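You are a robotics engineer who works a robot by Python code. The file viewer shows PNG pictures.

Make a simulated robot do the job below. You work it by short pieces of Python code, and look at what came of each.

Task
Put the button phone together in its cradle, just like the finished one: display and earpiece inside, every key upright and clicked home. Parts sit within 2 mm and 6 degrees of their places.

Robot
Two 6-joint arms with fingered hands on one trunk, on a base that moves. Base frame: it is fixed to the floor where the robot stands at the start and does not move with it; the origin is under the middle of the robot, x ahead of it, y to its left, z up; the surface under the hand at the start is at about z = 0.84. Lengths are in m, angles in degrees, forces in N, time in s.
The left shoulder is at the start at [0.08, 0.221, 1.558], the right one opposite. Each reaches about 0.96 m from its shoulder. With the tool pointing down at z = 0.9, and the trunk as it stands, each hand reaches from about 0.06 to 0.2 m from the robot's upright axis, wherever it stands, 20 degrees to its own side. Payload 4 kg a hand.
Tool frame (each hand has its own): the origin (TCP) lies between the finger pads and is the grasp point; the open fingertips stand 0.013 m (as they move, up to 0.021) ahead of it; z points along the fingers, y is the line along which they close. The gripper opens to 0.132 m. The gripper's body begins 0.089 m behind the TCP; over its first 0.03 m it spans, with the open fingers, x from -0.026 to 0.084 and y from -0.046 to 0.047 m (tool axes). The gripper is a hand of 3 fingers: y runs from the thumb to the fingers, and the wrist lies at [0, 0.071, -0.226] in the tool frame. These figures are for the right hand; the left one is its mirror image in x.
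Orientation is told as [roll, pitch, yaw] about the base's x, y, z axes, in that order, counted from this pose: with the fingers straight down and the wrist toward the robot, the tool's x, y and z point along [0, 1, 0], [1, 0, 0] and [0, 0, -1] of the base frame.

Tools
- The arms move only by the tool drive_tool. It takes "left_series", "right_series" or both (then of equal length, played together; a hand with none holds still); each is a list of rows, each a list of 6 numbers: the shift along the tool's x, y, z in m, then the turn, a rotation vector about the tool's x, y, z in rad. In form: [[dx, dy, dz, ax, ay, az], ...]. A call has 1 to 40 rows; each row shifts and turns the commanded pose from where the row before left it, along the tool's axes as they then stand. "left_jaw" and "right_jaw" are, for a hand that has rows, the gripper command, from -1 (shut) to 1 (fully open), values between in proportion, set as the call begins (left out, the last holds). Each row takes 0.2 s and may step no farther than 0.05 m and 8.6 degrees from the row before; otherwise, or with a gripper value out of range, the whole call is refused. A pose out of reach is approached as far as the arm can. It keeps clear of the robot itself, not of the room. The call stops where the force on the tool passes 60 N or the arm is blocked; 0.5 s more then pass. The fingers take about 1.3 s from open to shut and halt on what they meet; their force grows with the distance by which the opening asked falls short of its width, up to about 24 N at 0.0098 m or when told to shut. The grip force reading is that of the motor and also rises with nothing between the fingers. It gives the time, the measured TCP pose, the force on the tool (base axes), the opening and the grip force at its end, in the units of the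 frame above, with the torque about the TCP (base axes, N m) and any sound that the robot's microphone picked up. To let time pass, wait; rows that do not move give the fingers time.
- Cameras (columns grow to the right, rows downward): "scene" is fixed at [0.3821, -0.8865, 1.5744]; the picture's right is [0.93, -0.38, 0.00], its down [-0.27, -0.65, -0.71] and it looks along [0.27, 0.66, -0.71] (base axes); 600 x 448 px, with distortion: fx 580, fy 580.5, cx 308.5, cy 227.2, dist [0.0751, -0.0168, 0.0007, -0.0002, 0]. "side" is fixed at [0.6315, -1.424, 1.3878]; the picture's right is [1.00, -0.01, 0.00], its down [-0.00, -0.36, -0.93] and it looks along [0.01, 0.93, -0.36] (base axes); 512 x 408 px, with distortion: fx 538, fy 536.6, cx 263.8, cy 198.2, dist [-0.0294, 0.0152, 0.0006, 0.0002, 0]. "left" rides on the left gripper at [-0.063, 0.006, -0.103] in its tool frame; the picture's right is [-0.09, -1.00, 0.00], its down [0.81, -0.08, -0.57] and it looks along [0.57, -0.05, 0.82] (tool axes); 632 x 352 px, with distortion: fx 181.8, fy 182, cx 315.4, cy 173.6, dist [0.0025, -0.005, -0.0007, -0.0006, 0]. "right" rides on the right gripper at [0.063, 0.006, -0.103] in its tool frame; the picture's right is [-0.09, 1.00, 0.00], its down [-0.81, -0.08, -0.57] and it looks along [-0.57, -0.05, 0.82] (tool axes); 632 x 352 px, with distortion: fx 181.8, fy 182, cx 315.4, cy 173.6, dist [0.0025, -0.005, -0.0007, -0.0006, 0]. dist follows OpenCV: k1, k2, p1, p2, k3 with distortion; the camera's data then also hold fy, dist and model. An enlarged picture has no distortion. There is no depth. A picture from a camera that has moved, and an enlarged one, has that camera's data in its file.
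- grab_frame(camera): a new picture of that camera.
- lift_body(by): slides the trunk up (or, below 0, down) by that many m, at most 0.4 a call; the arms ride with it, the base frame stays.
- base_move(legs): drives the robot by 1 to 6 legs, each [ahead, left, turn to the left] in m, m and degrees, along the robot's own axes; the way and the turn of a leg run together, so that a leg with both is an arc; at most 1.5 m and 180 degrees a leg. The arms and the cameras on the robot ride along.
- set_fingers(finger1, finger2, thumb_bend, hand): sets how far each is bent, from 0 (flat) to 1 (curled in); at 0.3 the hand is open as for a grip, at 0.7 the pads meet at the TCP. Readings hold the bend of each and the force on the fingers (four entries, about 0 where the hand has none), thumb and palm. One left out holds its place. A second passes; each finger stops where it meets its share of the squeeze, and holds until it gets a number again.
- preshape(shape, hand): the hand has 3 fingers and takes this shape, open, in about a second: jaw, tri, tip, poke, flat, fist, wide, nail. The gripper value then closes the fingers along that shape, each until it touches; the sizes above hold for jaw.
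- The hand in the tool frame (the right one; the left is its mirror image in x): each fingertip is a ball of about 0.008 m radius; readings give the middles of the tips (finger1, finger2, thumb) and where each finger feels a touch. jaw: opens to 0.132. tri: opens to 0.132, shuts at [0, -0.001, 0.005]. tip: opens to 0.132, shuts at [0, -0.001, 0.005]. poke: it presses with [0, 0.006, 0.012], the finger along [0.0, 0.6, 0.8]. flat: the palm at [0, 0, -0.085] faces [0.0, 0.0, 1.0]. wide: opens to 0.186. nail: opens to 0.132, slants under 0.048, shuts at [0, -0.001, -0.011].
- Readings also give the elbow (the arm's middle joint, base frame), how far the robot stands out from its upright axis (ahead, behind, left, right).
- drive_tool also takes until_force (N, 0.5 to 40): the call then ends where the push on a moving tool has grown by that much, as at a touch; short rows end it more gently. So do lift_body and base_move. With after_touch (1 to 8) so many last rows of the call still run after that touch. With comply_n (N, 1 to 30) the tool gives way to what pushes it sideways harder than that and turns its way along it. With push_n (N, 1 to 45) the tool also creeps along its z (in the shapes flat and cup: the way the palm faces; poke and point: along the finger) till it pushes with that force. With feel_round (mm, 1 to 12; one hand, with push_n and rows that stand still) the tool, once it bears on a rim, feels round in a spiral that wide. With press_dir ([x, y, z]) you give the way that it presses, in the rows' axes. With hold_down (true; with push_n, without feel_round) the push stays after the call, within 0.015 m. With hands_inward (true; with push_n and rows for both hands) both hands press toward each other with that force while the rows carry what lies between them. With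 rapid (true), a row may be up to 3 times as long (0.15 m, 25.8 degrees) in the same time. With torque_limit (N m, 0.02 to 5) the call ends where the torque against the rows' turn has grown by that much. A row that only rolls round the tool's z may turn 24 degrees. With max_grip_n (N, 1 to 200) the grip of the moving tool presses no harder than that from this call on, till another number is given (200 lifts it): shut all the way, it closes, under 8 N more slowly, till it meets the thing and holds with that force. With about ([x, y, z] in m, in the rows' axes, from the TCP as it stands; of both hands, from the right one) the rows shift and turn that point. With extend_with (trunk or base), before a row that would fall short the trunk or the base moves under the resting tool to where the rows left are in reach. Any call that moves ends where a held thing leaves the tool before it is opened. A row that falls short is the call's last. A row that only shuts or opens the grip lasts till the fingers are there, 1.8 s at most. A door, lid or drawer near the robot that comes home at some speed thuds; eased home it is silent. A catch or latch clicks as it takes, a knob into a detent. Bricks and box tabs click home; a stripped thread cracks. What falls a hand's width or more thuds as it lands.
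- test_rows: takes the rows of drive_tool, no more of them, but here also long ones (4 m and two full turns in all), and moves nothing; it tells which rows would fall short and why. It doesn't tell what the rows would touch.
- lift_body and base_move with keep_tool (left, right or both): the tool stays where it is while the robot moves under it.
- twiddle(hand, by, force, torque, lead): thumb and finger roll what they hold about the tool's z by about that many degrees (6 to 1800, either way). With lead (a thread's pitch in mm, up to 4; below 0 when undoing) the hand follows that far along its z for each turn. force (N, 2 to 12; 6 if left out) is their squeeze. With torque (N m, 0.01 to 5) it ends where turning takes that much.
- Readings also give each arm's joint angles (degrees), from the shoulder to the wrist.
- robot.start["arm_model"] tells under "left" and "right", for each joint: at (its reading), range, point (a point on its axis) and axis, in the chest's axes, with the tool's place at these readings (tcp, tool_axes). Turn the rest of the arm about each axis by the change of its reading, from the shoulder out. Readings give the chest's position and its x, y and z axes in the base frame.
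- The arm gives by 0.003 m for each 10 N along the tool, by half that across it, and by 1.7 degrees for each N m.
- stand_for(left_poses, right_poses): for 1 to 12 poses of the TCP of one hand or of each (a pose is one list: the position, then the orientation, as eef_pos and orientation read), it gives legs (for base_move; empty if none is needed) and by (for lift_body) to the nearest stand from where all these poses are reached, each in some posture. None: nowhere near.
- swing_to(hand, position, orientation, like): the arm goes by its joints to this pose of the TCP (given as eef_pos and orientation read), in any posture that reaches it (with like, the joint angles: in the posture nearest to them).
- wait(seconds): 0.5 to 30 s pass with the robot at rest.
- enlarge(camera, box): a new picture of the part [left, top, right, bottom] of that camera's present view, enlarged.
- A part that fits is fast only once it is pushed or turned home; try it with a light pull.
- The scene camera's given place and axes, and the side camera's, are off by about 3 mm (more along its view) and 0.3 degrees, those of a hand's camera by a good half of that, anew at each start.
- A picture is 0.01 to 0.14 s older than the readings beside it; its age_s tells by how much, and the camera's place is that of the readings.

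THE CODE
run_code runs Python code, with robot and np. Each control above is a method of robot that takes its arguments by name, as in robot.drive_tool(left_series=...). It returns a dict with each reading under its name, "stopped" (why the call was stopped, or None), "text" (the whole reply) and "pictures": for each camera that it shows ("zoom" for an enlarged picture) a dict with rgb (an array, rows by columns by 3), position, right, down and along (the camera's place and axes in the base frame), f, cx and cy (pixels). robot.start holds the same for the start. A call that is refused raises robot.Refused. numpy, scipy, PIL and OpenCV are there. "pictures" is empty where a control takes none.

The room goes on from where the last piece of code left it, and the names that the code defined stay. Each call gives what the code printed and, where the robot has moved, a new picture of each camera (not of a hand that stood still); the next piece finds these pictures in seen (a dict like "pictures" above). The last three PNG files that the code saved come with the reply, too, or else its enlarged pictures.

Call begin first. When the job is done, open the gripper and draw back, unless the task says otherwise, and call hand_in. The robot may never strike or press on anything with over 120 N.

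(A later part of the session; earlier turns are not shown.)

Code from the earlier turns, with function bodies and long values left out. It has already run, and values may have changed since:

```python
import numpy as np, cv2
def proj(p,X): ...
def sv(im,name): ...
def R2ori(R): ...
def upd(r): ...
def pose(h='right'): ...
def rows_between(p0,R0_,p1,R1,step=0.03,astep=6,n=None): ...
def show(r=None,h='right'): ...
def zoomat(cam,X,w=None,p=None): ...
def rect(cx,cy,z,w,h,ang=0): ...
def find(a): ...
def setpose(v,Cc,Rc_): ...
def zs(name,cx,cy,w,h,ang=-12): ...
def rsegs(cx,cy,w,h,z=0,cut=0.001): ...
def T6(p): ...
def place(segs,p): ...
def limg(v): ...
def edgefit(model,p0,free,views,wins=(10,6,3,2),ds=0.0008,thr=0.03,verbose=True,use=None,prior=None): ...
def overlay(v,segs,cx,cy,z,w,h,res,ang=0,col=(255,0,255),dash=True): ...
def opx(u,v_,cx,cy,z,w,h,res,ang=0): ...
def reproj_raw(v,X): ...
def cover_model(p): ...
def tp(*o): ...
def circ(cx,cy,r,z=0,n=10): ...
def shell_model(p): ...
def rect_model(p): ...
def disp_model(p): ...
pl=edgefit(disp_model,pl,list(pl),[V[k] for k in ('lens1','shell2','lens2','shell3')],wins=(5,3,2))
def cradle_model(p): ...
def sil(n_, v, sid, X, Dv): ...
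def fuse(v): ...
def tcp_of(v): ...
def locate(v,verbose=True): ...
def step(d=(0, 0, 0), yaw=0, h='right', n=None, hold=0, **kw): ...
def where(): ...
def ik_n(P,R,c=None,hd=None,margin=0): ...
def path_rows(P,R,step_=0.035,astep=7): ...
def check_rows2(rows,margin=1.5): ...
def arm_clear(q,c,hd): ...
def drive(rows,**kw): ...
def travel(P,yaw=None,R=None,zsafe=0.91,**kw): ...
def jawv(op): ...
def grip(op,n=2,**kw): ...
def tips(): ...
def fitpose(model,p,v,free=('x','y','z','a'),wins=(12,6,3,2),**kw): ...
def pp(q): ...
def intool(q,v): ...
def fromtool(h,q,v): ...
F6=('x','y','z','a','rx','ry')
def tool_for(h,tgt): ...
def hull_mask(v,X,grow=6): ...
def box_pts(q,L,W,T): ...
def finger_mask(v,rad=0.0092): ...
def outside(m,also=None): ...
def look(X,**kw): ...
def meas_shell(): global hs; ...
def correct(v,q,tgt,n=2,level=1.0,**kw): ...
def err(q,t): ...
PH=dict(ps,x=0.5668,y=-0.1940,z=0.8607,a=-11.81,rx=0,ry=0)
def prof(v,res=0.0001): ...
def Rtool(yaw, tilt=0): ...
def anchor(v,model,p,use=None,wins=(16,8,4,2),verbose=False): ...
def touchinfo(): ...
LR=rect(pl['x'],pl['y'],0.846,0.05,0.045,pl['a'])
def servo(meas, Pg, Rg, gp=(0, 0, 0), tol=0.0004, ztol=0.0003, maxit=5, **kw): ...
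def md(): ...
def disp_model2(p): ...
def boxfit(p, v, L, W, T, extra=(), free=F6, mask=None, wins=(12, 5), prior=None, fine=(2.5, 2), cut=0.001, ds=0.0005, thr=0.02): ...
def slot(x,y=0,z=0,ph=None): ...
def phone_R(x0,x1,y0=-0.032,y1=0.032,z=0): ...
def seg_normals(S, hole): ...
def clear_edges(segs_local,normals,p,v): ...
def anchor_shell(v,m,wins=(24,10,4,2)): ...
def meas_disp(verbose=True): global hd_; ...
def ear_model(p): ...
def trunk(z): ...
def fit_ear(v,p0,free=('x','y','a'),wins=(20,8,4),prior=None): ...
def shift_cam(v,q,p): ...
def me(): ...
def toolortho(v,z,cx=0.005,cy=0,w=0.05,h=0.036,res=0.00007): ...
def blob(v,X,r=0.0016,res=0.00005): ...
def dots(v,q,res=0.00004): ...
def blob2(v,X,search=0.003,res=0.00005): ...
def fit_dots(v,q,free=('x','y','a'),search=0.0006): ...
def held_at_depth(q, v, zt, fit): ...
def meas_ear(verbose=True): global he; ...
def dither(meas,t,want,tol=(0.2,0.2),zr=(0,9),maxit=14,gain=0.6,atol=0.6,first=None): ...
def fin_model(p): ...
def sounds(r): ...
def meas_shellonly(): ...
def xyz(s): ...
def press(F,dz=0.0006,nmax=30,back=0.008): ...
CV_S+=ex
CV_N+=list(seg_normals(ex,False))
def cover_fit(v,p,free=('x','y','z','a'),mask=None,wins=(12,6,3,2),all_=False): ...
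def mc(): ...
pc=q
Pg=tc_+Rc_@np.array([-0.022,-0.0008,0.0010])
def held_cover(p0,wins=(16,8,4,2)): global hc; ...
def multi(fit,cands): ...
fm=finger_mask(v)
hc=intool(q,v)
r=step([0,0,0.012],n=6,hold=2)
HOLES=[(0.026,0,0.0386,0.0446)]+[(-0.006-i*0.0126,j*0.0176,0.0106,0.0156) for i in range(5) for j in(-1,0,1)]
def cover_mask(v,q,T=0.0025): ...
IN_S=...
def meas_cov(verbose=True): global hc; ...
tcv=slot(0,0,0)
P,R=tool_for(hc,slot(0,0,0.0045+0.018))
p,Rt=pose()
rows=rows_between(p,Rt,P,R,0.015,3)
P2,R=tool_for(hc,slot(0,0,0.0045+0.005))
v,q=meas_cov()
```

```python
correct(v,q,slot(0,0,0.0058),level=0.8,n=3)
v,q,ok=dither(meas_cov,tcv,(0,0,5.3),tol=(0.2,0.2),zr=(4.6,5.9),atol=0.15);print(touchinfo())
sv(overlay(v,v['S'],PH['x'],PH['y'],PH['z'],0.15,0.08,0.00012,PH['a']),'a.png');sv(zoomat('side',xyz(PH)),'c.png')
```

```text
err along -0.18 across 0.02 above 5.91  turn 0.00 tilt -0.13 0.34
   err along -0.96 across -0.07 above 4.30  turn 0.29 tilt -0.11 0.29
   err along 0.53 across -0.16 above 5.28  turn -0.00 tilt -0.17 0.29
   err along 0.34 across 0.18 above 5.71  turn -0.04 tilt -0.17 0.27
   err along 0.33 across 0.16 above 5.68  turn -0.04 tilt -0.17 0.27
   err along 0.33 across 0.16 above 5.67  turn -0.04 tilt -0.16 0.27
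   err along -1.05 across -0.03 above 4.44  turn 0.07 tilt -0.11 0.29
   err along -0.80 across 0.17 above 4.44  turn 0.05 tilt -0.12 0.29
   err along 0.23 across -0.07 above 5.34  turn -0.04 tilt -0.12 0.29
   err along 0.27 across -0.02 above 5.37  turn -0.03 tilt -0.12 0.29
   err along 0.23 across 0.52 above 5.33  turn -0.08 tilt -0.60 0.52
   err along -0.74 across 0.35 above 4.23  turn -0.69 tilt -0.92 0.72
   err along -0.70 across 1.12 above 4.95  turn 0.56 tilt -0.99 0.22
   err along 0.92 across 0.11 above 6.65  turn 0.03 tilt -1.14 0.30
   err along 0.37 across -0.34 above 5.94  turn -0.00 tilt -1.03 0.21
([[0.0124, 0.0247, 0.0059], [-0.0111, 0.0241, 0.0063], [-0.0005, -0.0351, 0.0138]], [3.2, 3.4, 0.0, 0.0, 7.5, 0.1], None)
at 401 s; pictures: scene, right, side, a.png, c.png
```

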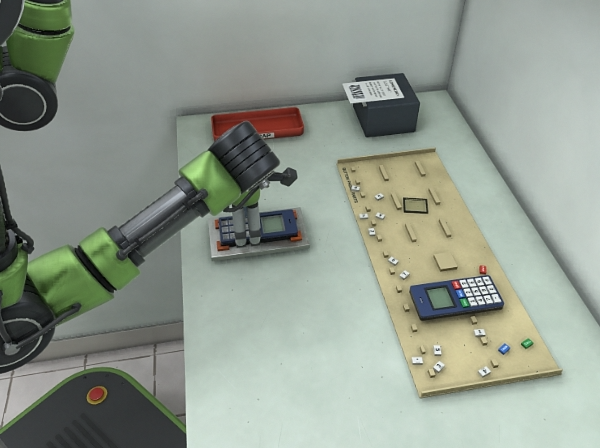

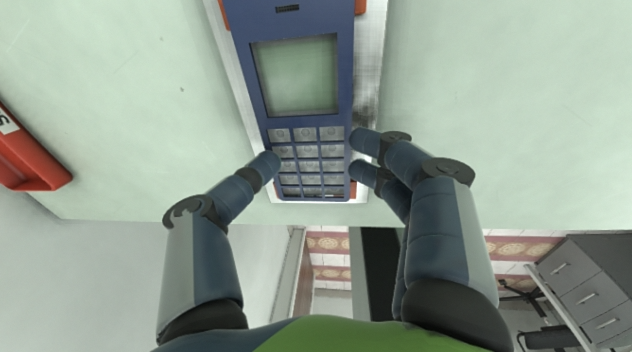

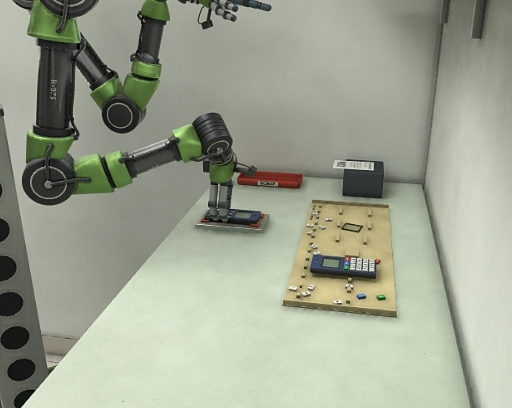

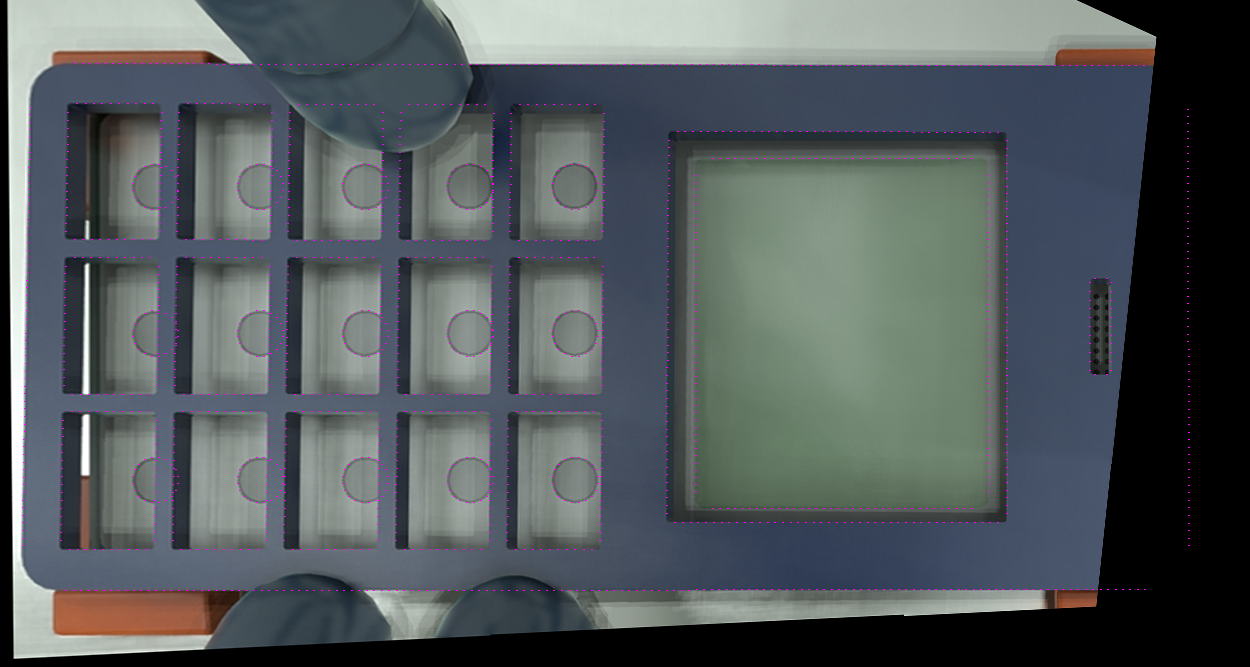

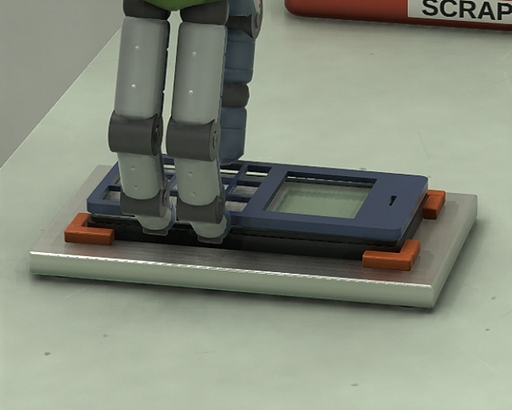

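```python
r=correct(v,q,dict(slot(0.0001,0,0.0031)),level=0.7,n=5);print(sounds(r),touchinfo())
v,q=meas_cov();d=err(q,tcv)
sv(overlay(v,v['S'],PH['x'],PH['y'],PH['z'],0.15,0.08,0.00012,PH['a']),'a.png');sv(zoomat('side',xyz(PH)),'c.png');sv(zoomat('scene',xyz(PH)),'b.png')
```

```text
[] ([[0.0116, 0.0238, 0.0055], [-0.0111, 0.0238, 0.0059], [-0.0009, -0.035, 0.0135]], [4.1, 3.3, 0.0, 0.0, 7.8, 0.0], None)
held [21.88 -5.62  9.04] fit 819 0.11 shell 409 0.47
   err along 0.34 across -0.07 above 2.98  turn 0.20 tilt -0.10 0.38
at 402 s; pictures: scene, right, side, a.png, c.png, b.png
```

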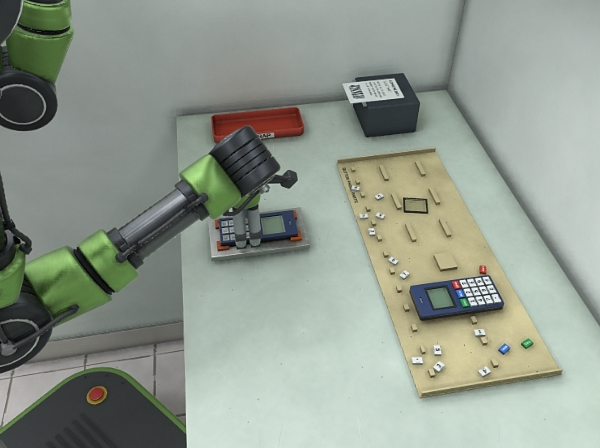

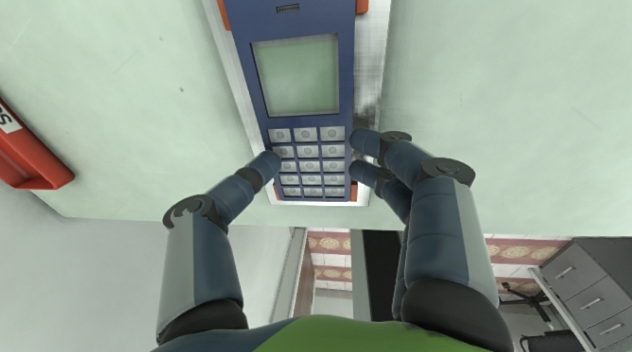

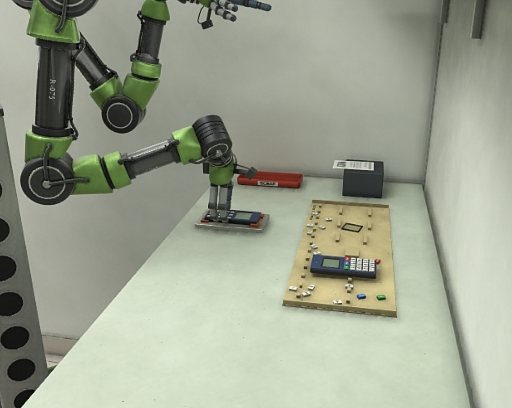

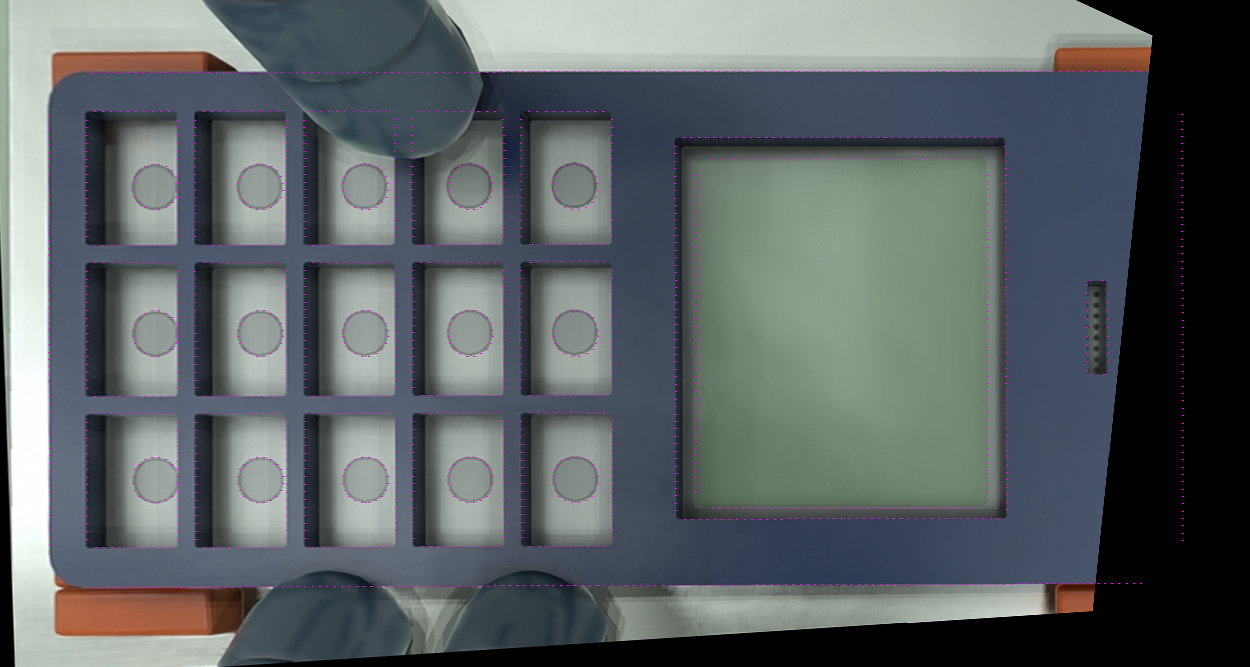

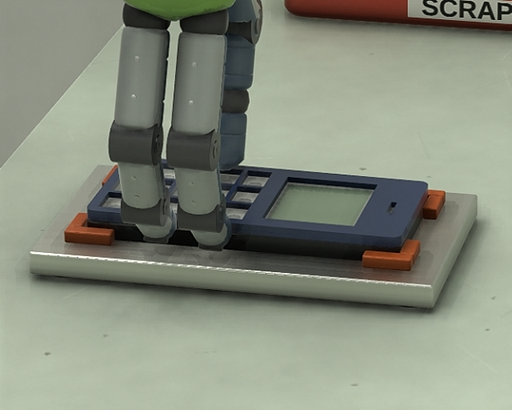

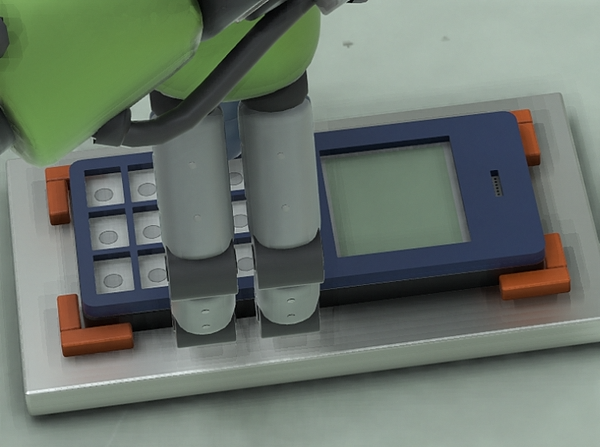

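```python
r=step([0,0,-0.0005],hold=1);print(sounds(r))
r=grip(0.072,n=2);show()
step([0,0,0.025],n=4)
PC=slot(0,0,0.0025);PC=dict(pc,**PC)
v=look(phone_R(-0.064,0.062,-0.031,0.031,0.003));fm=finger_mask(v)
q,S=cover_fit(v,PC,F6,mask=fm,wins=(20,10,4,2));hc=intool(q,v);a=anchor(v,lambda p:place(IN_S,p),PH,outside(cover_mask(v,q)|fm),wins=(16,8,4,2));q=fromtool(hc,q,v);err(q,tcv)
def meas_covonly(mask_extra=None):
    v=look(phone_R(-0.064,0.05,-0.031,0.031,0.003));m=finger_mask(v)
    q,S=cover_fit(v,PC,mask=m,wins=(24,10,4,2));shift_cam(v,q,PC);v['q']=q;return v
grip(0.042,n=2)
NT=np.array([0,-0.0325,0.0142]);Rg=Rtool(-101.8,-12);Pg=xyz(slot(0.003,0,0.0025))
travel(Pg+[0,0,0.008]-Rg@NT,R=Rg,zsafe=0.89)
v=servo(meas_covonly,Pg+[0,0,0.002],Rg,NT,tol=0.001,ztol=0.001,maxit=2)
def press(F,dz=0.0006,nmax=30,back=0.008,after=2):
    out=[];heard=[];left=None
    for k in range(nmax):
        r=step([0,0,-dz],hold=2);f=r['right_mean force'];s=sounds(r);heard+=s
        out.append((round(r['right_eef_pos'][2]*1000,1),round(f[2],1),s or ''))
        if s and left is None: left=after
        if max(f[2],r['right_finger forces'][4])>F or r['stopped'] or left==0: break
        if left: left-=1
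    print(out,r.get('right_touch'))
    if back: r=step([0,0,back],n=2);heard+=sounds(r)
    return heard
print(press(16,back=0.012))
```

```text
[]
t 404.3 stop None pos [0.5452, -0.1951, 0.8716] ori [-1.2, 6.8, -101.9] F [0.4, -0.1, -0.2] open 0.0716 grip 0.0 ff [0.0, 0.0, 0.1, 0.0, 0.0, 0.0]
   >> left_mean force: [0.18, 0.22, 0.04]
   >> right_mean force: [-0.23, -0.06, 0.26]
   err along -0.77 across 0.26 above 0.75  turn -0.52 tilt -0.04 -0.07
   servo 0 [ 1.28  1.   -6.5 ] [-0.08  0.11  0.08]
   servo 1 [-0.15  0.09  0.9 ] [0.04 0.11 0.06]
[(884.6, -0.4, ''), (883.8, 0.2, ''), (884.1, 3.0, ''), (884.1, 5.3, ['heard: snap']), (883.9, 6.3, ''), (883.9, 6.8, '')] [None, None, [0.0001, -0.0316, 0.0138]]
['heard: snap']
at 414 s; pictures: scene, right, side, 1685_zoom.png, 1686_zoom.png, 1687_zoom.png
```

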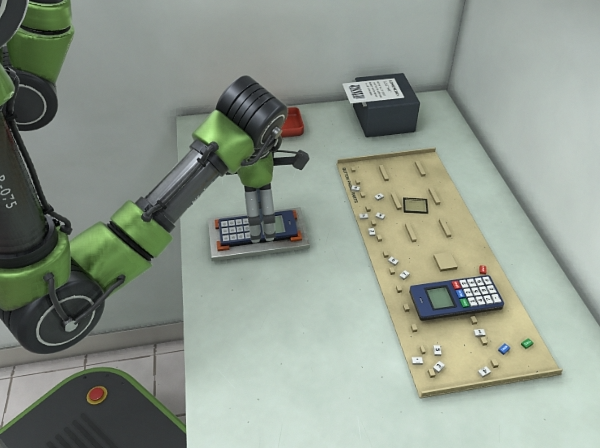

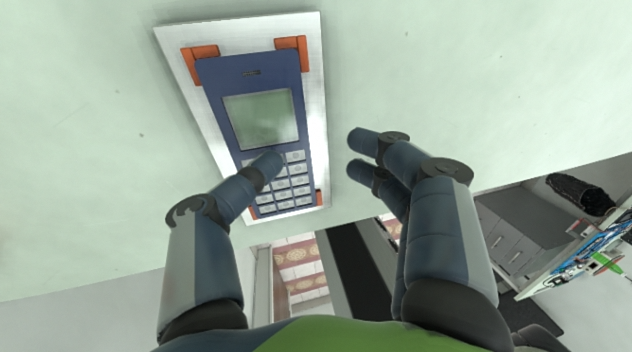

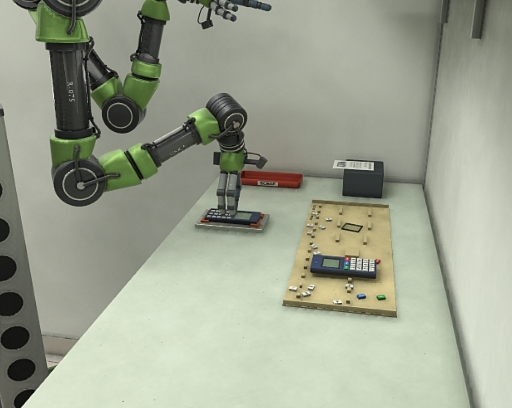

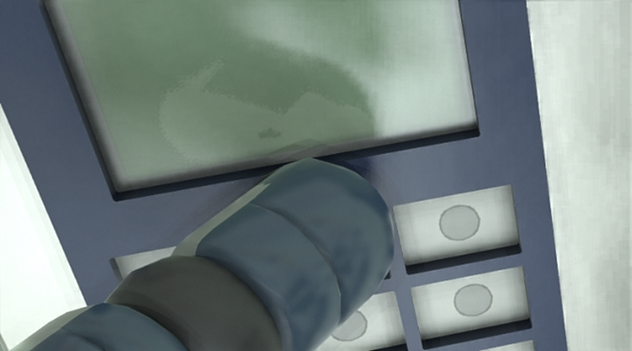

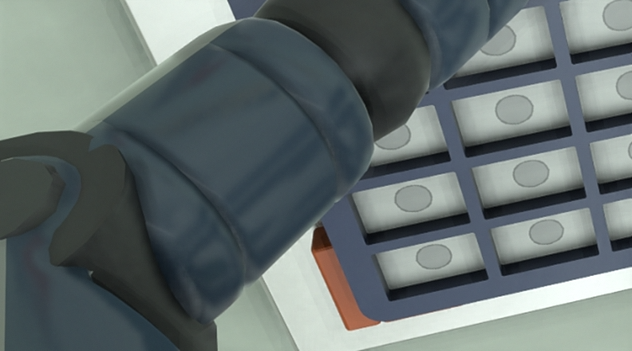

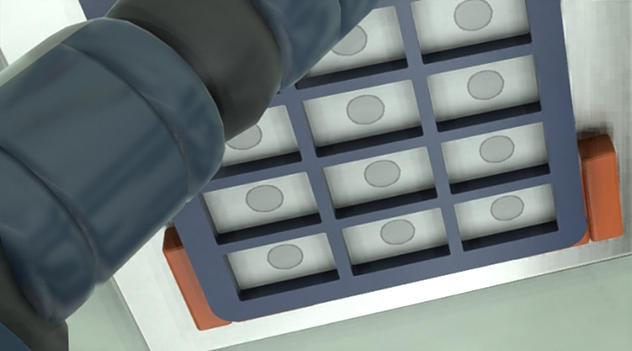

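```python
step([0,0,0.015],n=2);grip(0.10)
travel([0.555,-0.192,0.895],-101.8,zsafe=0.89)
v=look(phone_R(-0.07,0.07,-0.038,0.038,0.0));fm=finger_mask(v)
q,S=cover_fit(v,PC,F6,mask=fm,wins=(20,10,4,2));print('cover',pp(q))
IN2=IN_S[4:]
a=fitpose(lambda p:place(IN2,p),dict(q,z=q['z']-0.0025),v,F6,use=outside(cover_mask(v,q)|fm),wins=(6,4,2));print('domes',pp(a));err(q,a)
sv(overlay(v,[],PH['x'],PH['y'],q['z'],0.15,0.08,0.00012,PH['a']),'b.png')
upd(robot.preshape(shape='nail',hand='right'));grip(0.034)
Rg=Rtool(pl['a']-90,1.4);GP=np.array([0,-0.0025,-0.0016]);Pg=np.array([pl['x'],pl['y'],0.8447])
travel(Pg-Rg@GP+[0,0,0.012],R=Rg,zsafe=0.89)
lex=rsegs(0,0,0.038,0.032,0,0.002)
pl.update(L=0.044,W=0.038,l=0.038,w=0.032,rx=0,ry=0)
def ml():
    v=look(LR);q,S=boxfit(pl,v,0.044,0.038,0.0029,(),free=('x','y','a'),mask=finger_mask(v),wins=(24,10,5));shift_cam(v,q,pl);v['q']=q;return v
v=servo(ml,Pg+[0,0,0.005],Rg,GP,tol=0.001,ztol=0.001,maxit=2);print(pp(v['q']))
sv(overlay(v,disp_model(pl),pl['x'],pl['y'],pl['z'],0.07,0.07,0.0001,pl['a']),'a.png');sv(zoomat('scene',Pg),'c.png')
```

```text
cover x=567.22 y=-194.65 z=862.71 a=-11.75 rx=0.02 ry=0.03 n=925.00 med=0.14
domes x=567.22 y=-194.66 z=860.28 a=-11.76 rx=0.08 ry=-0.00 n=294.00 med=0.11
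   err along -0.00 across 0.01 above 2.43  turn 0.01 tilt 0.02 0.03
Traceback (most recent call last):
  File "code57", line 5, in servo
    v=meas();p,Rt=tcp_of(v);e=np.array(Pg)-(p+Rt@np.array(gp));ea=np.degrees(Rot.from_matrix(Rg@Rt.T).as_rotvec())
  File "code99", line 15, in ml
    v=look(LR);q,S=boxfit(pl,v,0.044,0.038,0.0029,(),free=('x','y','a'),mask=finger_mask(v),wins=(24,10,5));shift_cam(v,q,pl);v['q']=q;return v
                   ~~~~~~^^^^^^^^^^^^^^^^^^^^^^^^^^^^^^^^^^^^^^^^^^^^^^^^^^^^^^^^^^^^^^^^^^^^^^^^^^^^^^^^^^
  File "code60", line 12, in boxfit
    q=edgefit(model,p,list(free),[v],wins=wins,use=mk(k1),verbose=False,prior=prior,ds=ds,thr=thr)
  File "code48", line 23, in use
    return ok&also(n_,v,sid,X,Dv) if also else ok
           ~~^~~~~~~~~~~~~~~~~~~~
TypeError: ufunc 'bitwise_and' not supported for the input types, and the inputs could not be safely coerced to any supported types according to the casting rule ''safe''
at 425 s; pictures: scene, right, side, b.png
```

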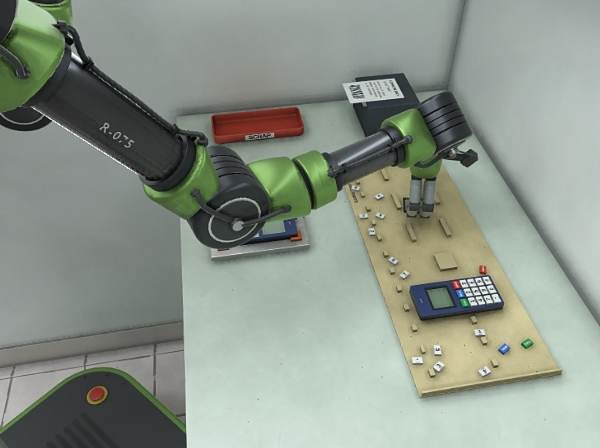

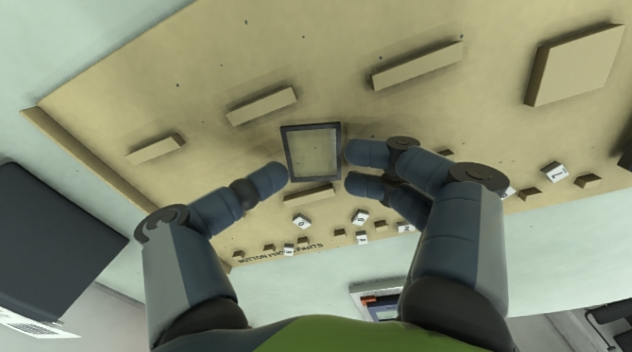

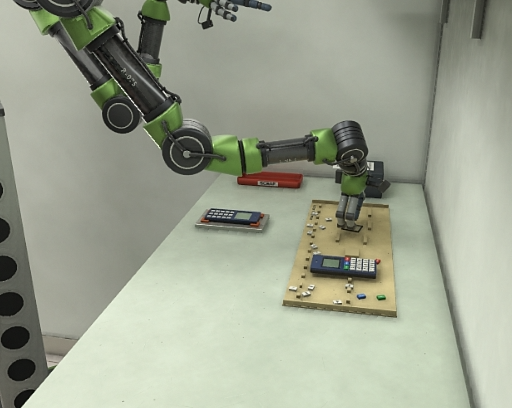

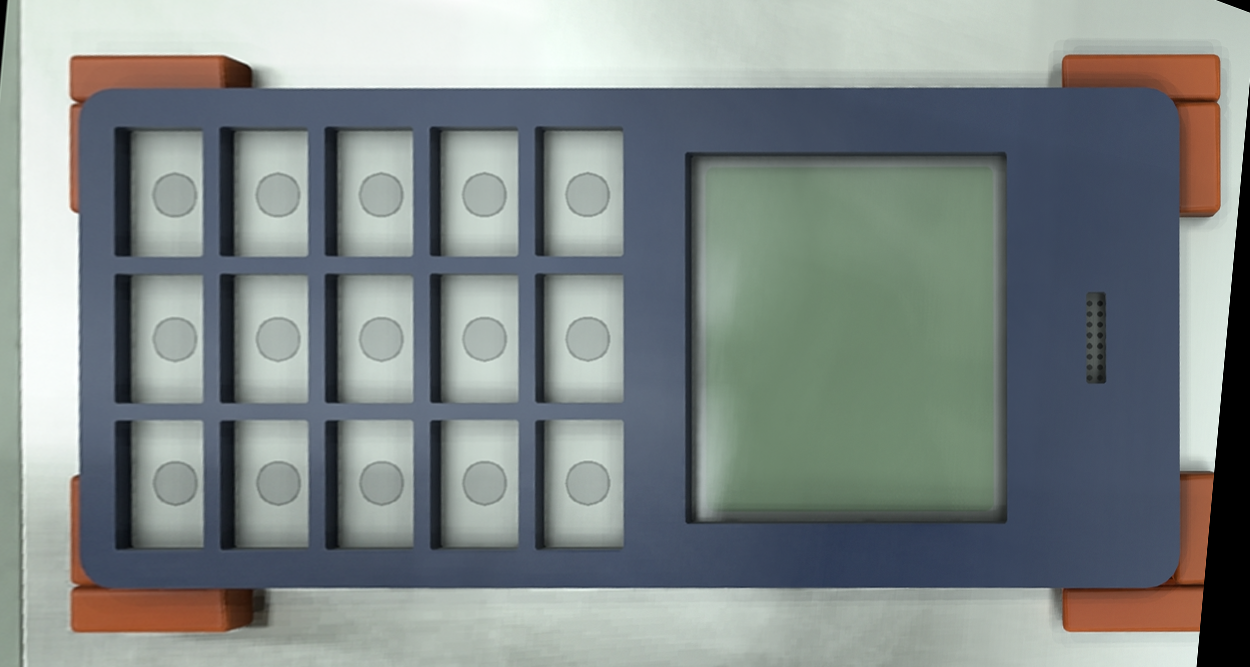

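```python
def boxfit(p,v,L,W,T,extra=(),free=F6,mask=None,wins=(12,5),prior=None,fine=(2.5,2),cut=0.001,ds=0.0005,thr=0.02):
    N=np.array([[0,-1,0],[1,0,0],[0,1,0],[-1,0,0.]])
    def model(q): return place(rsegs(0,0,L,W,0,cut)+rsegs(0,0,L,W,-q.get('T',T),cut)+list(extra),q)
    R,t=T6(p);mid=np.array([s.mean(0) for s in model(p)[:4]]);vis=((v['position']-mid)*(N@R.T)).sum(1)
    vis=vis/np.linalg.norm(v['position']-mid,axis=1)*T*v['f']/np.linalg.norm(v['position']-mid,axis=1)
    k1=np.r_[vis<1,[False]*4,[True]*len(extra)].astype(bool);k2=np.r_[(vis<1)|(vis>4),vis>4,[True]*len(extra)].astype(bool)
    def mk(k):
        f=lambda n_,v_,sid,X,Dv:k[sid]
        return outside(mask,f) if mask is not None else f
    q=edgefit(model,p,list(free),[v],wins=wins,use=mk(k1),verbose=False,prior=prior,ds=ds,thr=thr)
    q=edgefit(model,q,list(free),[v],wins=fine,use=mk(k2),verbose=False,prior=prior,ds=ds,thr=thr)
    return q,[s for s,k in zip(model(q),k2) if k]
def silh_segs(p,v,L,W,T,inner=None,cut=0.001):
    # the silhouette of a box (and of its through-hole) as seen from the camera, in part axes
    R,t=T6(p);c=R.T@(v['position']-t);N=np.array([[0,-1,0],[1,0,0],[0,1,0],[-1,0,0.]]);S=[]
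    for s,n in zip(rsegs(0,0,L,W,0,cut),N): S.append(s-[0,0,T] if (c-s.mean(0))@n>0 else s)
    if inner:
        for s,n in zip(rsegs(0,0,*inner,0,0.002),-N):
            if (c-s.mean(0))@n<0: S.append(s)
    return S
def lens_fit(v,p,free=('x','y','a'),mask=None,wins=(24,10,5,2),T=0.0028):
    S=silh_segs(p,v,0.044,0.038,T,(0.038,0.032))
    q=edgefit(lambda w:place(S,w),p,list(free),[v],wins=wins,use=outside(mask) if mask is not None else None,verbose=False,ds=0.0005)
    return q,place(S,q)
def ml():
    v=look(LR);q,S=lens_fit(v,pl,('x','y','z','a'),mask=finger_mask(v));v['q']=q;shift_cam(v,q,pl);v['S']=place(silh_segs(pl,v,0.044,0.038,0.0028,(0.038,0.032)),pl);return v
v=ml();print(pp(v['q']),pp(pl))
sv(overlay(v,v['S'],pl['x'],pl['y'],pl['z'],0.07,0.06,0.00008,pl['a']),'a.png');sv(zoomat('scene',Pg),'c.png')
```

```text
x=856.85 y=-231.61 z=843.52 a=-26.70 rx=0.00 ry=0.00 n=238.00 med=0.08 x=858.28 y=-233.33 z=846.37 a=-26.60 rx=0.00 ry=0.00 n=1049.00 med=0.27
at 425 s; pictures: a.png, c.png
```

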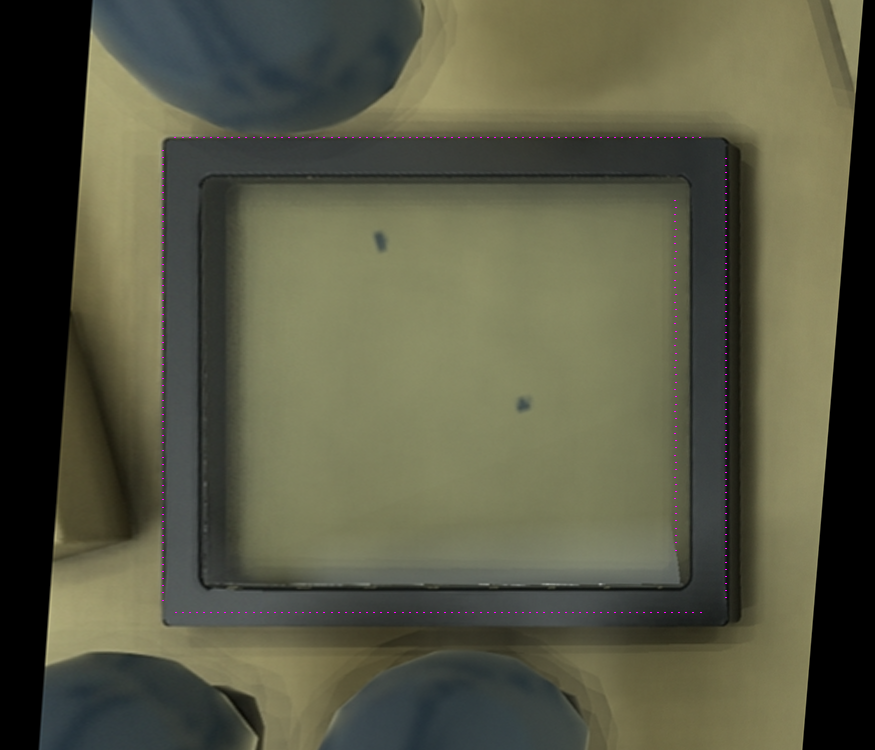

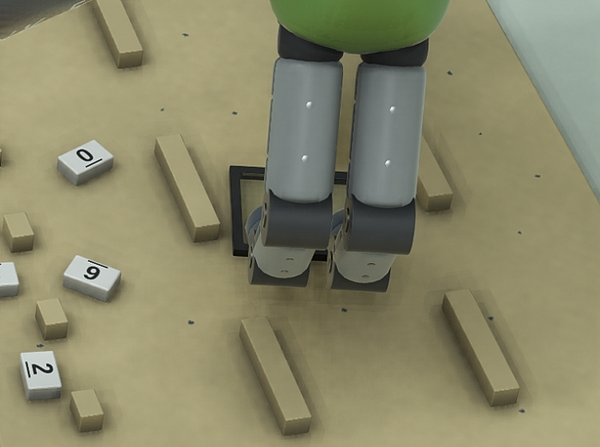

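```python
def coarse(S,p,v,mask=None,rng=0.003,stp=0.00025,das=(0,),dzs=(0,),sig=1.5,ds=0.001,cap=None):
    L=cv2.GaussianBlur(limg(v),(0,0),sig);gx=cv2.Sobel(L,cv2.CV_32F,1,0)/8;gy=cv2.Sobel(L,cv2.CV_32F,0,1)/8
    bad=cv2.dilate((v['rgb'].sum(2)==0).astype(np.uint8),np.ones((13,13),np.uint8))>0
    if mask is not None: bad|=mask>0
    gx[bad]=0;gy[bad]=0;H,W=bad.shape
    Pl=np.concatenate([s[0]+(s[1]-s[0])*np.linspace(0,1,max(2,int(np.linalg.norm(s[1]-s[0])/ds)))[:,None] for s in S])
    Dl=np.concatenate([np.tile(s[1]-s[0],(max(2,int(np.linalg.norm(s[1]-s[0])/ds)),1)) for s in S])
    o=np.arange(-rng,rng+1e-9,stp);O=np.stack(np.meshgrid(o,o),-1).reshape(-1,2);best=(-1,None)
    for da in das:
        for dz in dzs:
            q=dict(p,a=p['a']+da,z=p['z']+dz);R,t=T6(q);X=Pl@R.T+t;tt=proj(v,X+Dl@R.T*1e-3)-proj(v,X);tt/=np.linalg.norm(tt,axis=1)[:,None]
            u=np.round(proj(v,X[None]+np.c_[O,np.zeros(len(O))][:,None])).astype(int);a=np.clip(u[...,0],0,W-1);b=np.clip(u[...,1],0,H-1)
            gm=np.linalg.norm(-gx[b,a]*tt[None,:,1,None]+gy[b,a]*tt[None,:,0,None],axis=2)*((u[...,0]==a)&(u[...,1]==b))
            sc_=(np.sqrt(gm) if cap is None else np.minimum(gm,cap)).sum(1);j=sc_.argmax()
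            if sc_[j]>best[0]: best=(sc_[j],dict(q,x=q['x']+O[j,0],y=q['y']+O[j,1]))
    return best[1]
def lens_fit(v,p,free=('x','y','a'),mask=None,wins=(5,3,2),T=0.0028,rng=0.003,dzs=(0,),das=(0,)):
    S=silh_segs(p,v,0.044,0.038,T,(0.038,0.032))
    if rng: p=coarse(S,p,v,mask,rng,dzs=dzs,das=das)
    q=edgefit(lambda w:place(S,w),p,list(free),[v],wins=wins,use=outside(mask) if mask is not None else None,verbose=False,ds=0.0005)
    return q,place(S,q)
v=ml();print(pp(v['q']),pp(pl))
sv(overlay(v,v['S'],pl['x'],pl['y'],pl['z'],0.07,0.06,0.00008,pl['a']),'a.png')
v=servo(ml,Pg+[0,0,0.004],Rg,GP,tol=0.001,ztol=0.001,maxit=2);print(pp(v['q']))
v=servo(ml,Pg,Rg,GP,tol=0.001,ztol=0.0004,maxit=4,until_force=2);print(pp(v['q']),touchinfo())
sv(zoomat('scene',Pg),'b.png');sv(zoomat('side',Pg),'c.png')
```

```text
x=858.63 y=-233.42 z=846.65 a=-26.69 rx=0.00 ry=0.00 n=370.00 med=0.25 x=858.28 y=-233.33 z=846.37 a=-26.60 rx=0.00 ry=0.00 n=1049.00 med=0.27
   servo 0 [ 1.04 -1.26 -5.93] [ 0.03 -0.56 -0.31]
   servo 1 [-0.53 -0.   -0.19] [-0.13  0.19  0.14]
x=858.19 y=-233.02 z=846.15 a=-26.63 rx=0.00 ry=0.00 n=343.00 med=0.33
   servo 0 [-0.53 -0.   -4.18] [-0.13  0.19  0.15]
   servo 1 [-0.68 -0.09 -0.94] [-0.06  0.18  0.05]
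   servo 2 [-0.22 -0.57  0.28] [-0.07  0.18  0.05]
x=859.04 y=-233.18 z=846.06 a=-26.70 rx=0.00 ry=0.00 n=317.00 med=0.30 (None, [0.0, 0.1, 0.0, 0.0, 0.0, 0.1], None)
at 427 s; pictures: scene, right, side, a.png, b.png, c.png
```

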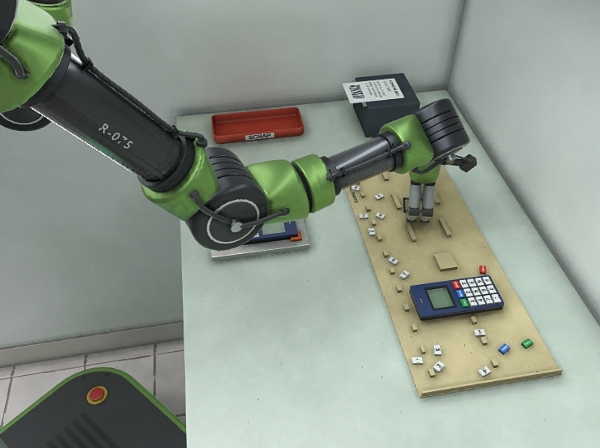

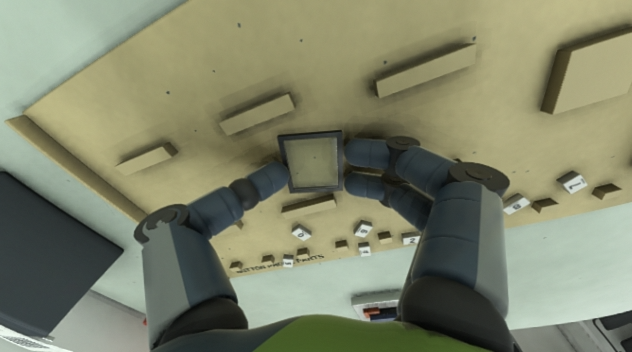

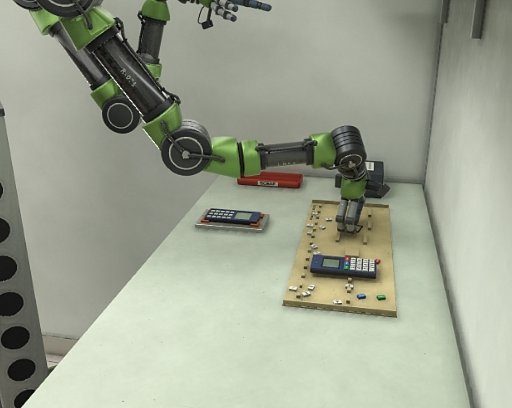

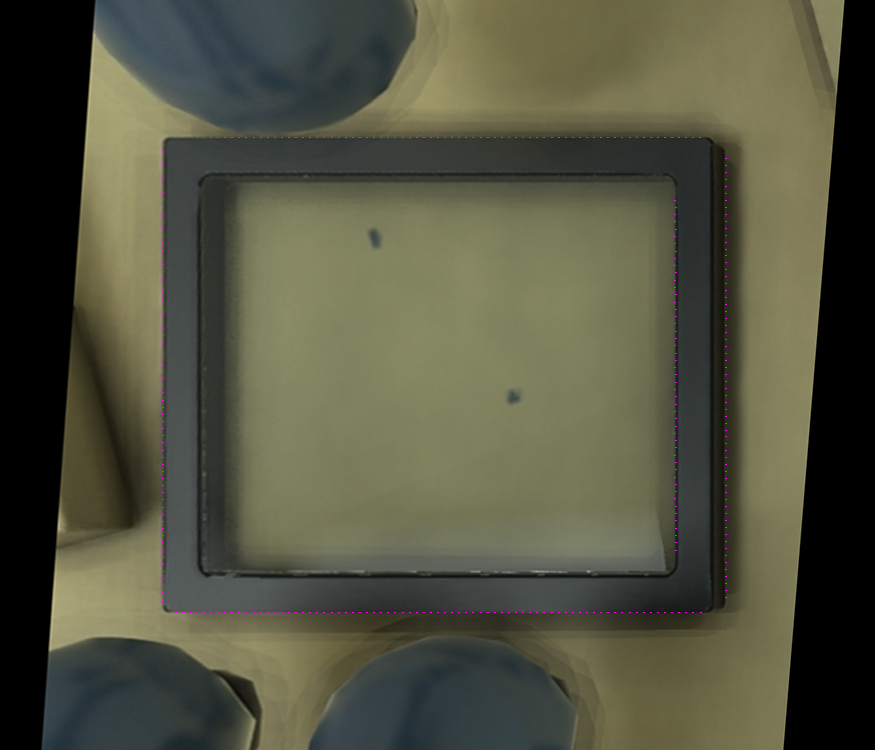

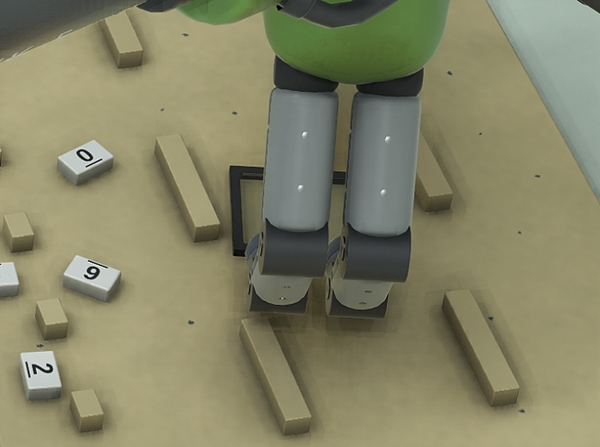

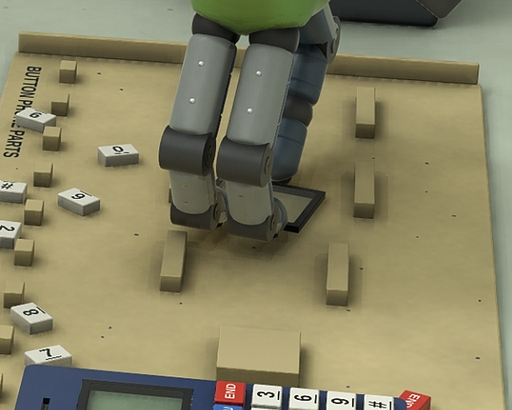

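```python
r=upd(robot.drive_tool(right_series=[[0]*6]*2,right_jaw=-1,max_grip_n=5));show();print(tips()*1000)
v=look(LR);q,S=lens_fit(v,pl,F6,mask=finger_mask(v));print(pp(q));hl=intool(q,v);print(hl[0]*1000)
r=step([0,0,0.006],n=4,hold=2);show()
v=look(LR+[0,0,0.006]);q,S=lens_fit(v,fromtool(hl,pl,v),F6,mask=finger_mask(v),rng=0.0015,dzs=(-0.001,0,0.001));print(pp(q));hl=intool(q,v);print(hl[0]*1000)
sv(overlay(v,S,q['x'],q['y'],q['z'],0.07,0.06,0.00008,q['a']),'a.png');sv(zoomat('side',Pg),'c.png')
```

```text
t 427.8 stop None pos [0.8577, -0.235, 0.8431] ori [0.1, 1.5, -116.7] F [-0.7, 0.1, 2.2] open 0.0263 grip 4.9 ff [2.5, 2.5, 0.0, 0.1, 4.4, 0.0]
   >> left_mean force: [-0.19, -0.03, -0.08]
   >> right_mean force: [-0.3, 0.04, 0.85]
   >> right_touch: [[0.0122, 0.018, -0.003], [-0.0115, 0.0173, -0.0028], [-0.0005, -0.0201, -0.0026]]
[[ 11.8  21.7 -11.6]
 [-12.1  21.7 -10.4]
 [  0.3 -20.7 -12.4]]
x=858.98 y=-230.56 z=843.88 a=-26.98 rx=0.09 ry=2.11 n=257.00 med=0.19
[-1.12629307 -4.31398573 -1.06574223]
t 429.1 stop None pos [0.8581, -0.2369, 0.8491] ori [0.1, 1.5, -116.8] F [0.1, 0.4, 0.8] open 0.026 grip 5.3 ff [2.4, 2.4, 0.1, 0.1, 4.7, 0.0]
   >> left_mean force: [0.3, -0.2, -0.65]
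   >> right_mean force: [-0.38, 0.3, -0.38]
   >> right_touch: [[0.0115, 0.0172, -0.0026], [-0.0119, 0.0169, -0.0028], [0.0, -0.0209, -0.0028]]
x=859.19 y=-231.58 z=849.40 a=-27.03 rx=-0.02 ry=2.55 n=277.00 med=0.28
[-1.39787701 -4.46774294 -0.45726563]
at 429 s; pictures: scene, right, side, a.png, c.png
```

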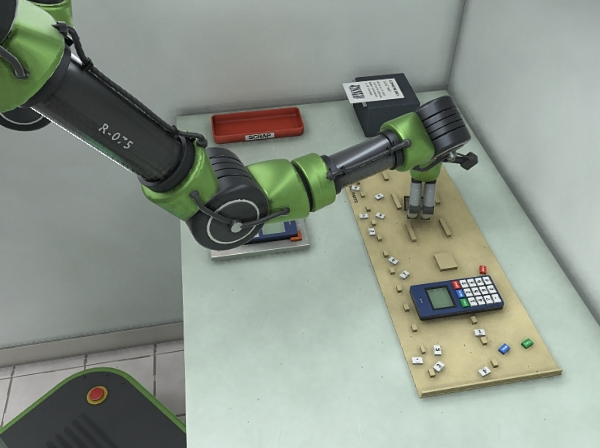

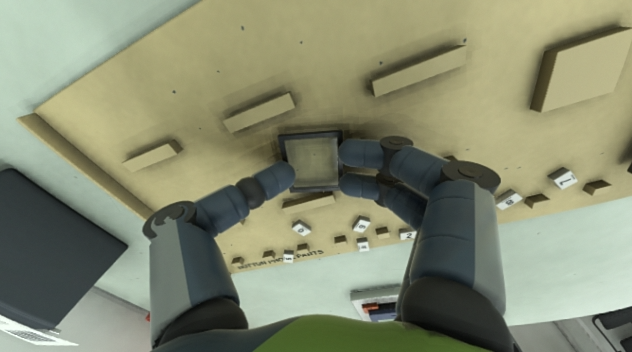

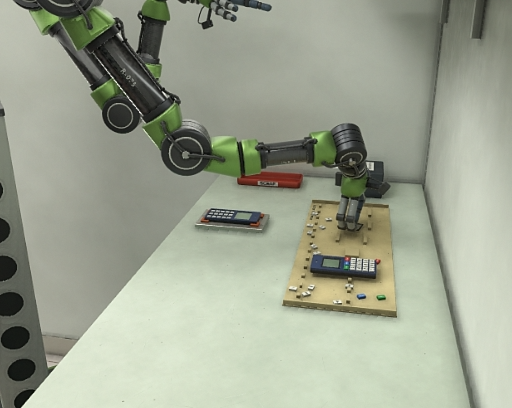

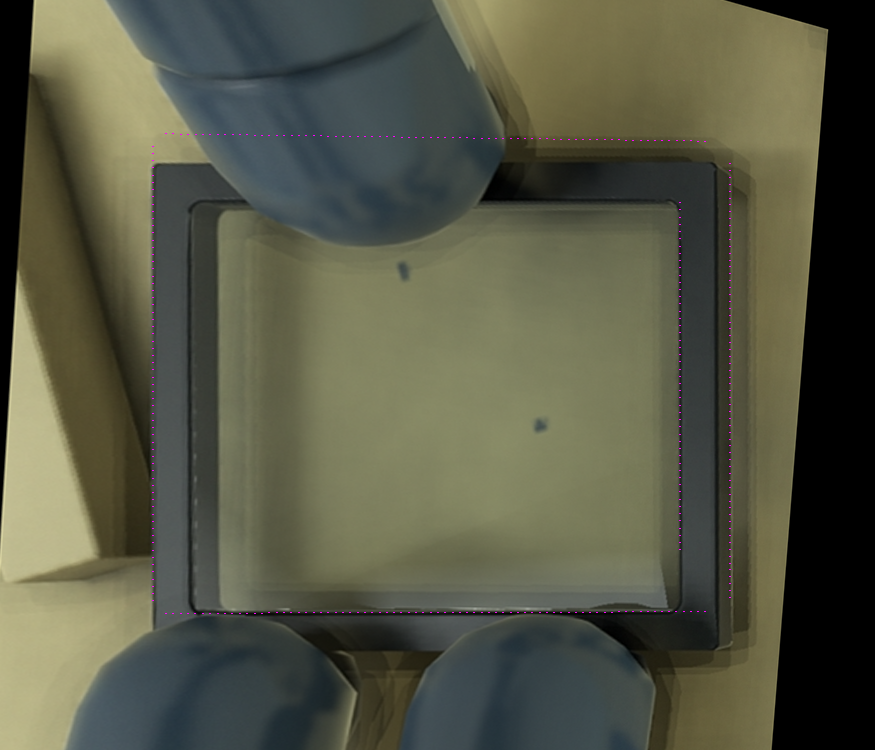

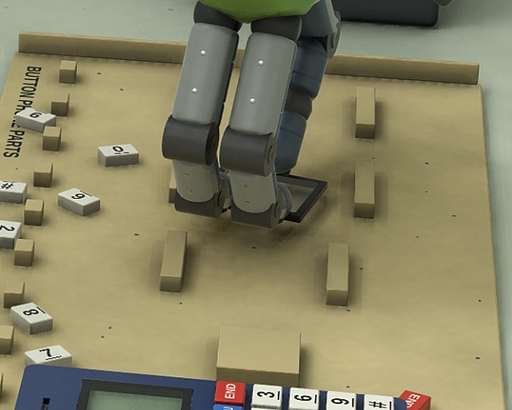

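```python
def lens_fit(v,p,free=('x','y','a'),mask=None,wins=(4,3,2),T=0.0028,rng=0.001,dzs=(0,),das=(0,)):
    S=silh_segs(p,v,0.044,0.038,T)+rsegs(0,0,0.038,0.032,0,0.002)
    if rng: p=coarse(S,p,v,mask,rng,stp=0.0002,dzs=dzs,das=das,sig=1.0)
    q=edgefit(lambda w:place(S,w),p,list(free),[v],wins=wins,use=outside(mask) if mask is not None else None,verbose=False,ds=0.0005)
    return q,place(S,q)
p,Rt=tcp_of(v);c_=p+Rt@np.array([0.0,-0.0019,-0.0035])
q,S=lens_fit(v,dict(pl,x=c_[0],y=c_[1],z=c_[2],a=-26.7),F6,mask=finger_mask(v),rng=0.0012,dzs=(-0.0008,-0.0004,0,0.0004));print(pp(q));hl=intool(q,v);print(hl[0]*1000)
sv(overlay(v,S,q['x'],q['y'],q['z'],0.07,0.06,0.00008,q['a']),'a.png')
tl=slot(0.026,0,0.0025);tl['a']=PH['a']-90
P,R=tool_for(hl,dict(tl,z=tl['z']+0.0028+0.008));print(P,R2ori(R))
```

```text
x=859.14 y=-234.73 z=852.08 a=-26.94 rx=0.55 ry=0.22 n=386.00 med=0.40
[-0.01896689 -1.70768241 -3.2027507 ]
[ 0.59062301 -0.19902894  0.87076847] [  0.41135345   0.98894723 168.35443481]
at 429 s; pictures: a.png
```

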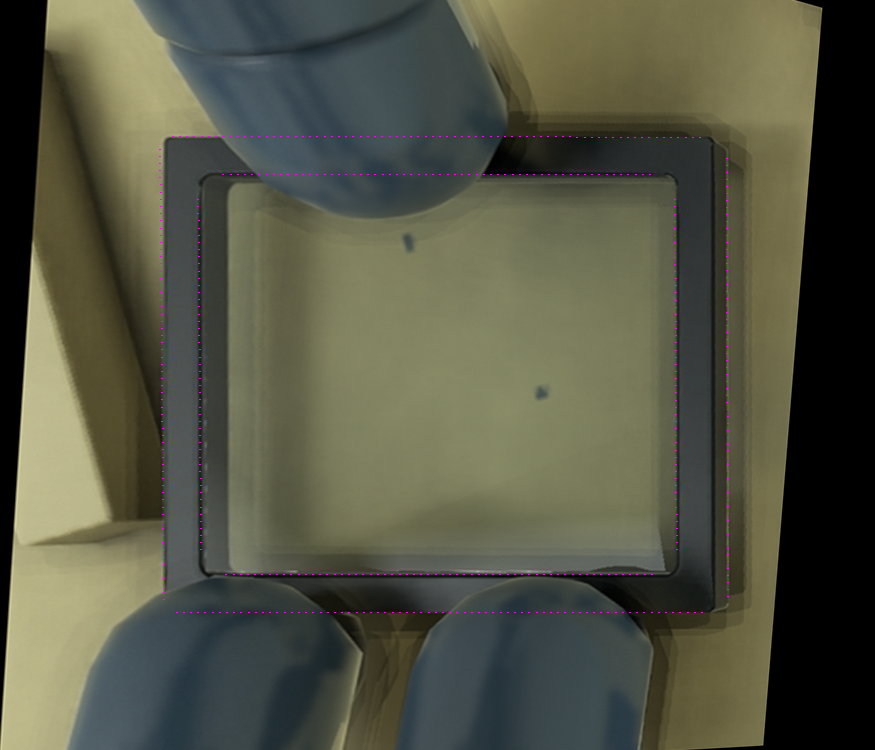

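```python
step([0,0,0.02],n=4)
travel(P+[0,0,0.01],R=R,zsafe=0.90);drive(rows_between(P+[0,0,0.01],R,P,R,0.005));show()
PC=dict(pc,**slot(0,0,0.0025))
def anchor_cov(v,m,rng=0.003):
    k=clear_edges(CV_S,CV_N,PC,v);S=[s for s,a in zip(CV_S,k) if a]
    p0=coarse(S,PC,v,m,rng,stp=0.0004,sig=2,ds=0.002)
    q=edgefit(lambda w:place(S,w),p0,['x','y','z','a'],[v],wins=(8,5,3,2),use=outside(m),verbose=False)
    shift_cam(v,q,PC);v['S']=place(S,PC);return q
def meas_lens(verbose=True):
    global hl
    v=look(phone_R(-0.05,0.066,-0.031,0.031,0.003));fm=finger_mask(v)
    q,S=lens_fit(v,fromtool(hl,pl,v),F6,mask=fm,rng=0.0008);hl=intool(q,v)
    a=anchor_cov(v,hull_mask(v,box_pts(q,0.044,0.038,0.003),4)|fm)
    q=fromtool(hl,q,v);v['S']+=place(rsegs(0,0,0.044,0.038)+rsegs(0,0,0.038,0.032),q)
    if verbose: print('held',(hl[0]*1000).round(2),'fit',q['n'],round(q['med'],2),'cover',a['n'],round(a['med'],2))
    return v,q
v,q=meas_lens();d=err(q,tl)
sv(overlay(v,v['S'],tl['x']-0.015,tl['y'],tl['z'],0.12,0.075,0.0001,PH['a']),'a.png')
```

```text
Traceback (most recent call last):
  File "code104", line 3, in <module>
    travel(P+[0,0,0.01],R=R,zsafe=0.90);drive(rows_between(P+[0,0,0.01],R,P,R,0.005));show()
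    ~~~~~~^^^^^^^^^^^^^^^^^^^^^^^^^^^^^
Refused: it found no way there; nothing moved
at 433 s; pictures: scene, right, side
```

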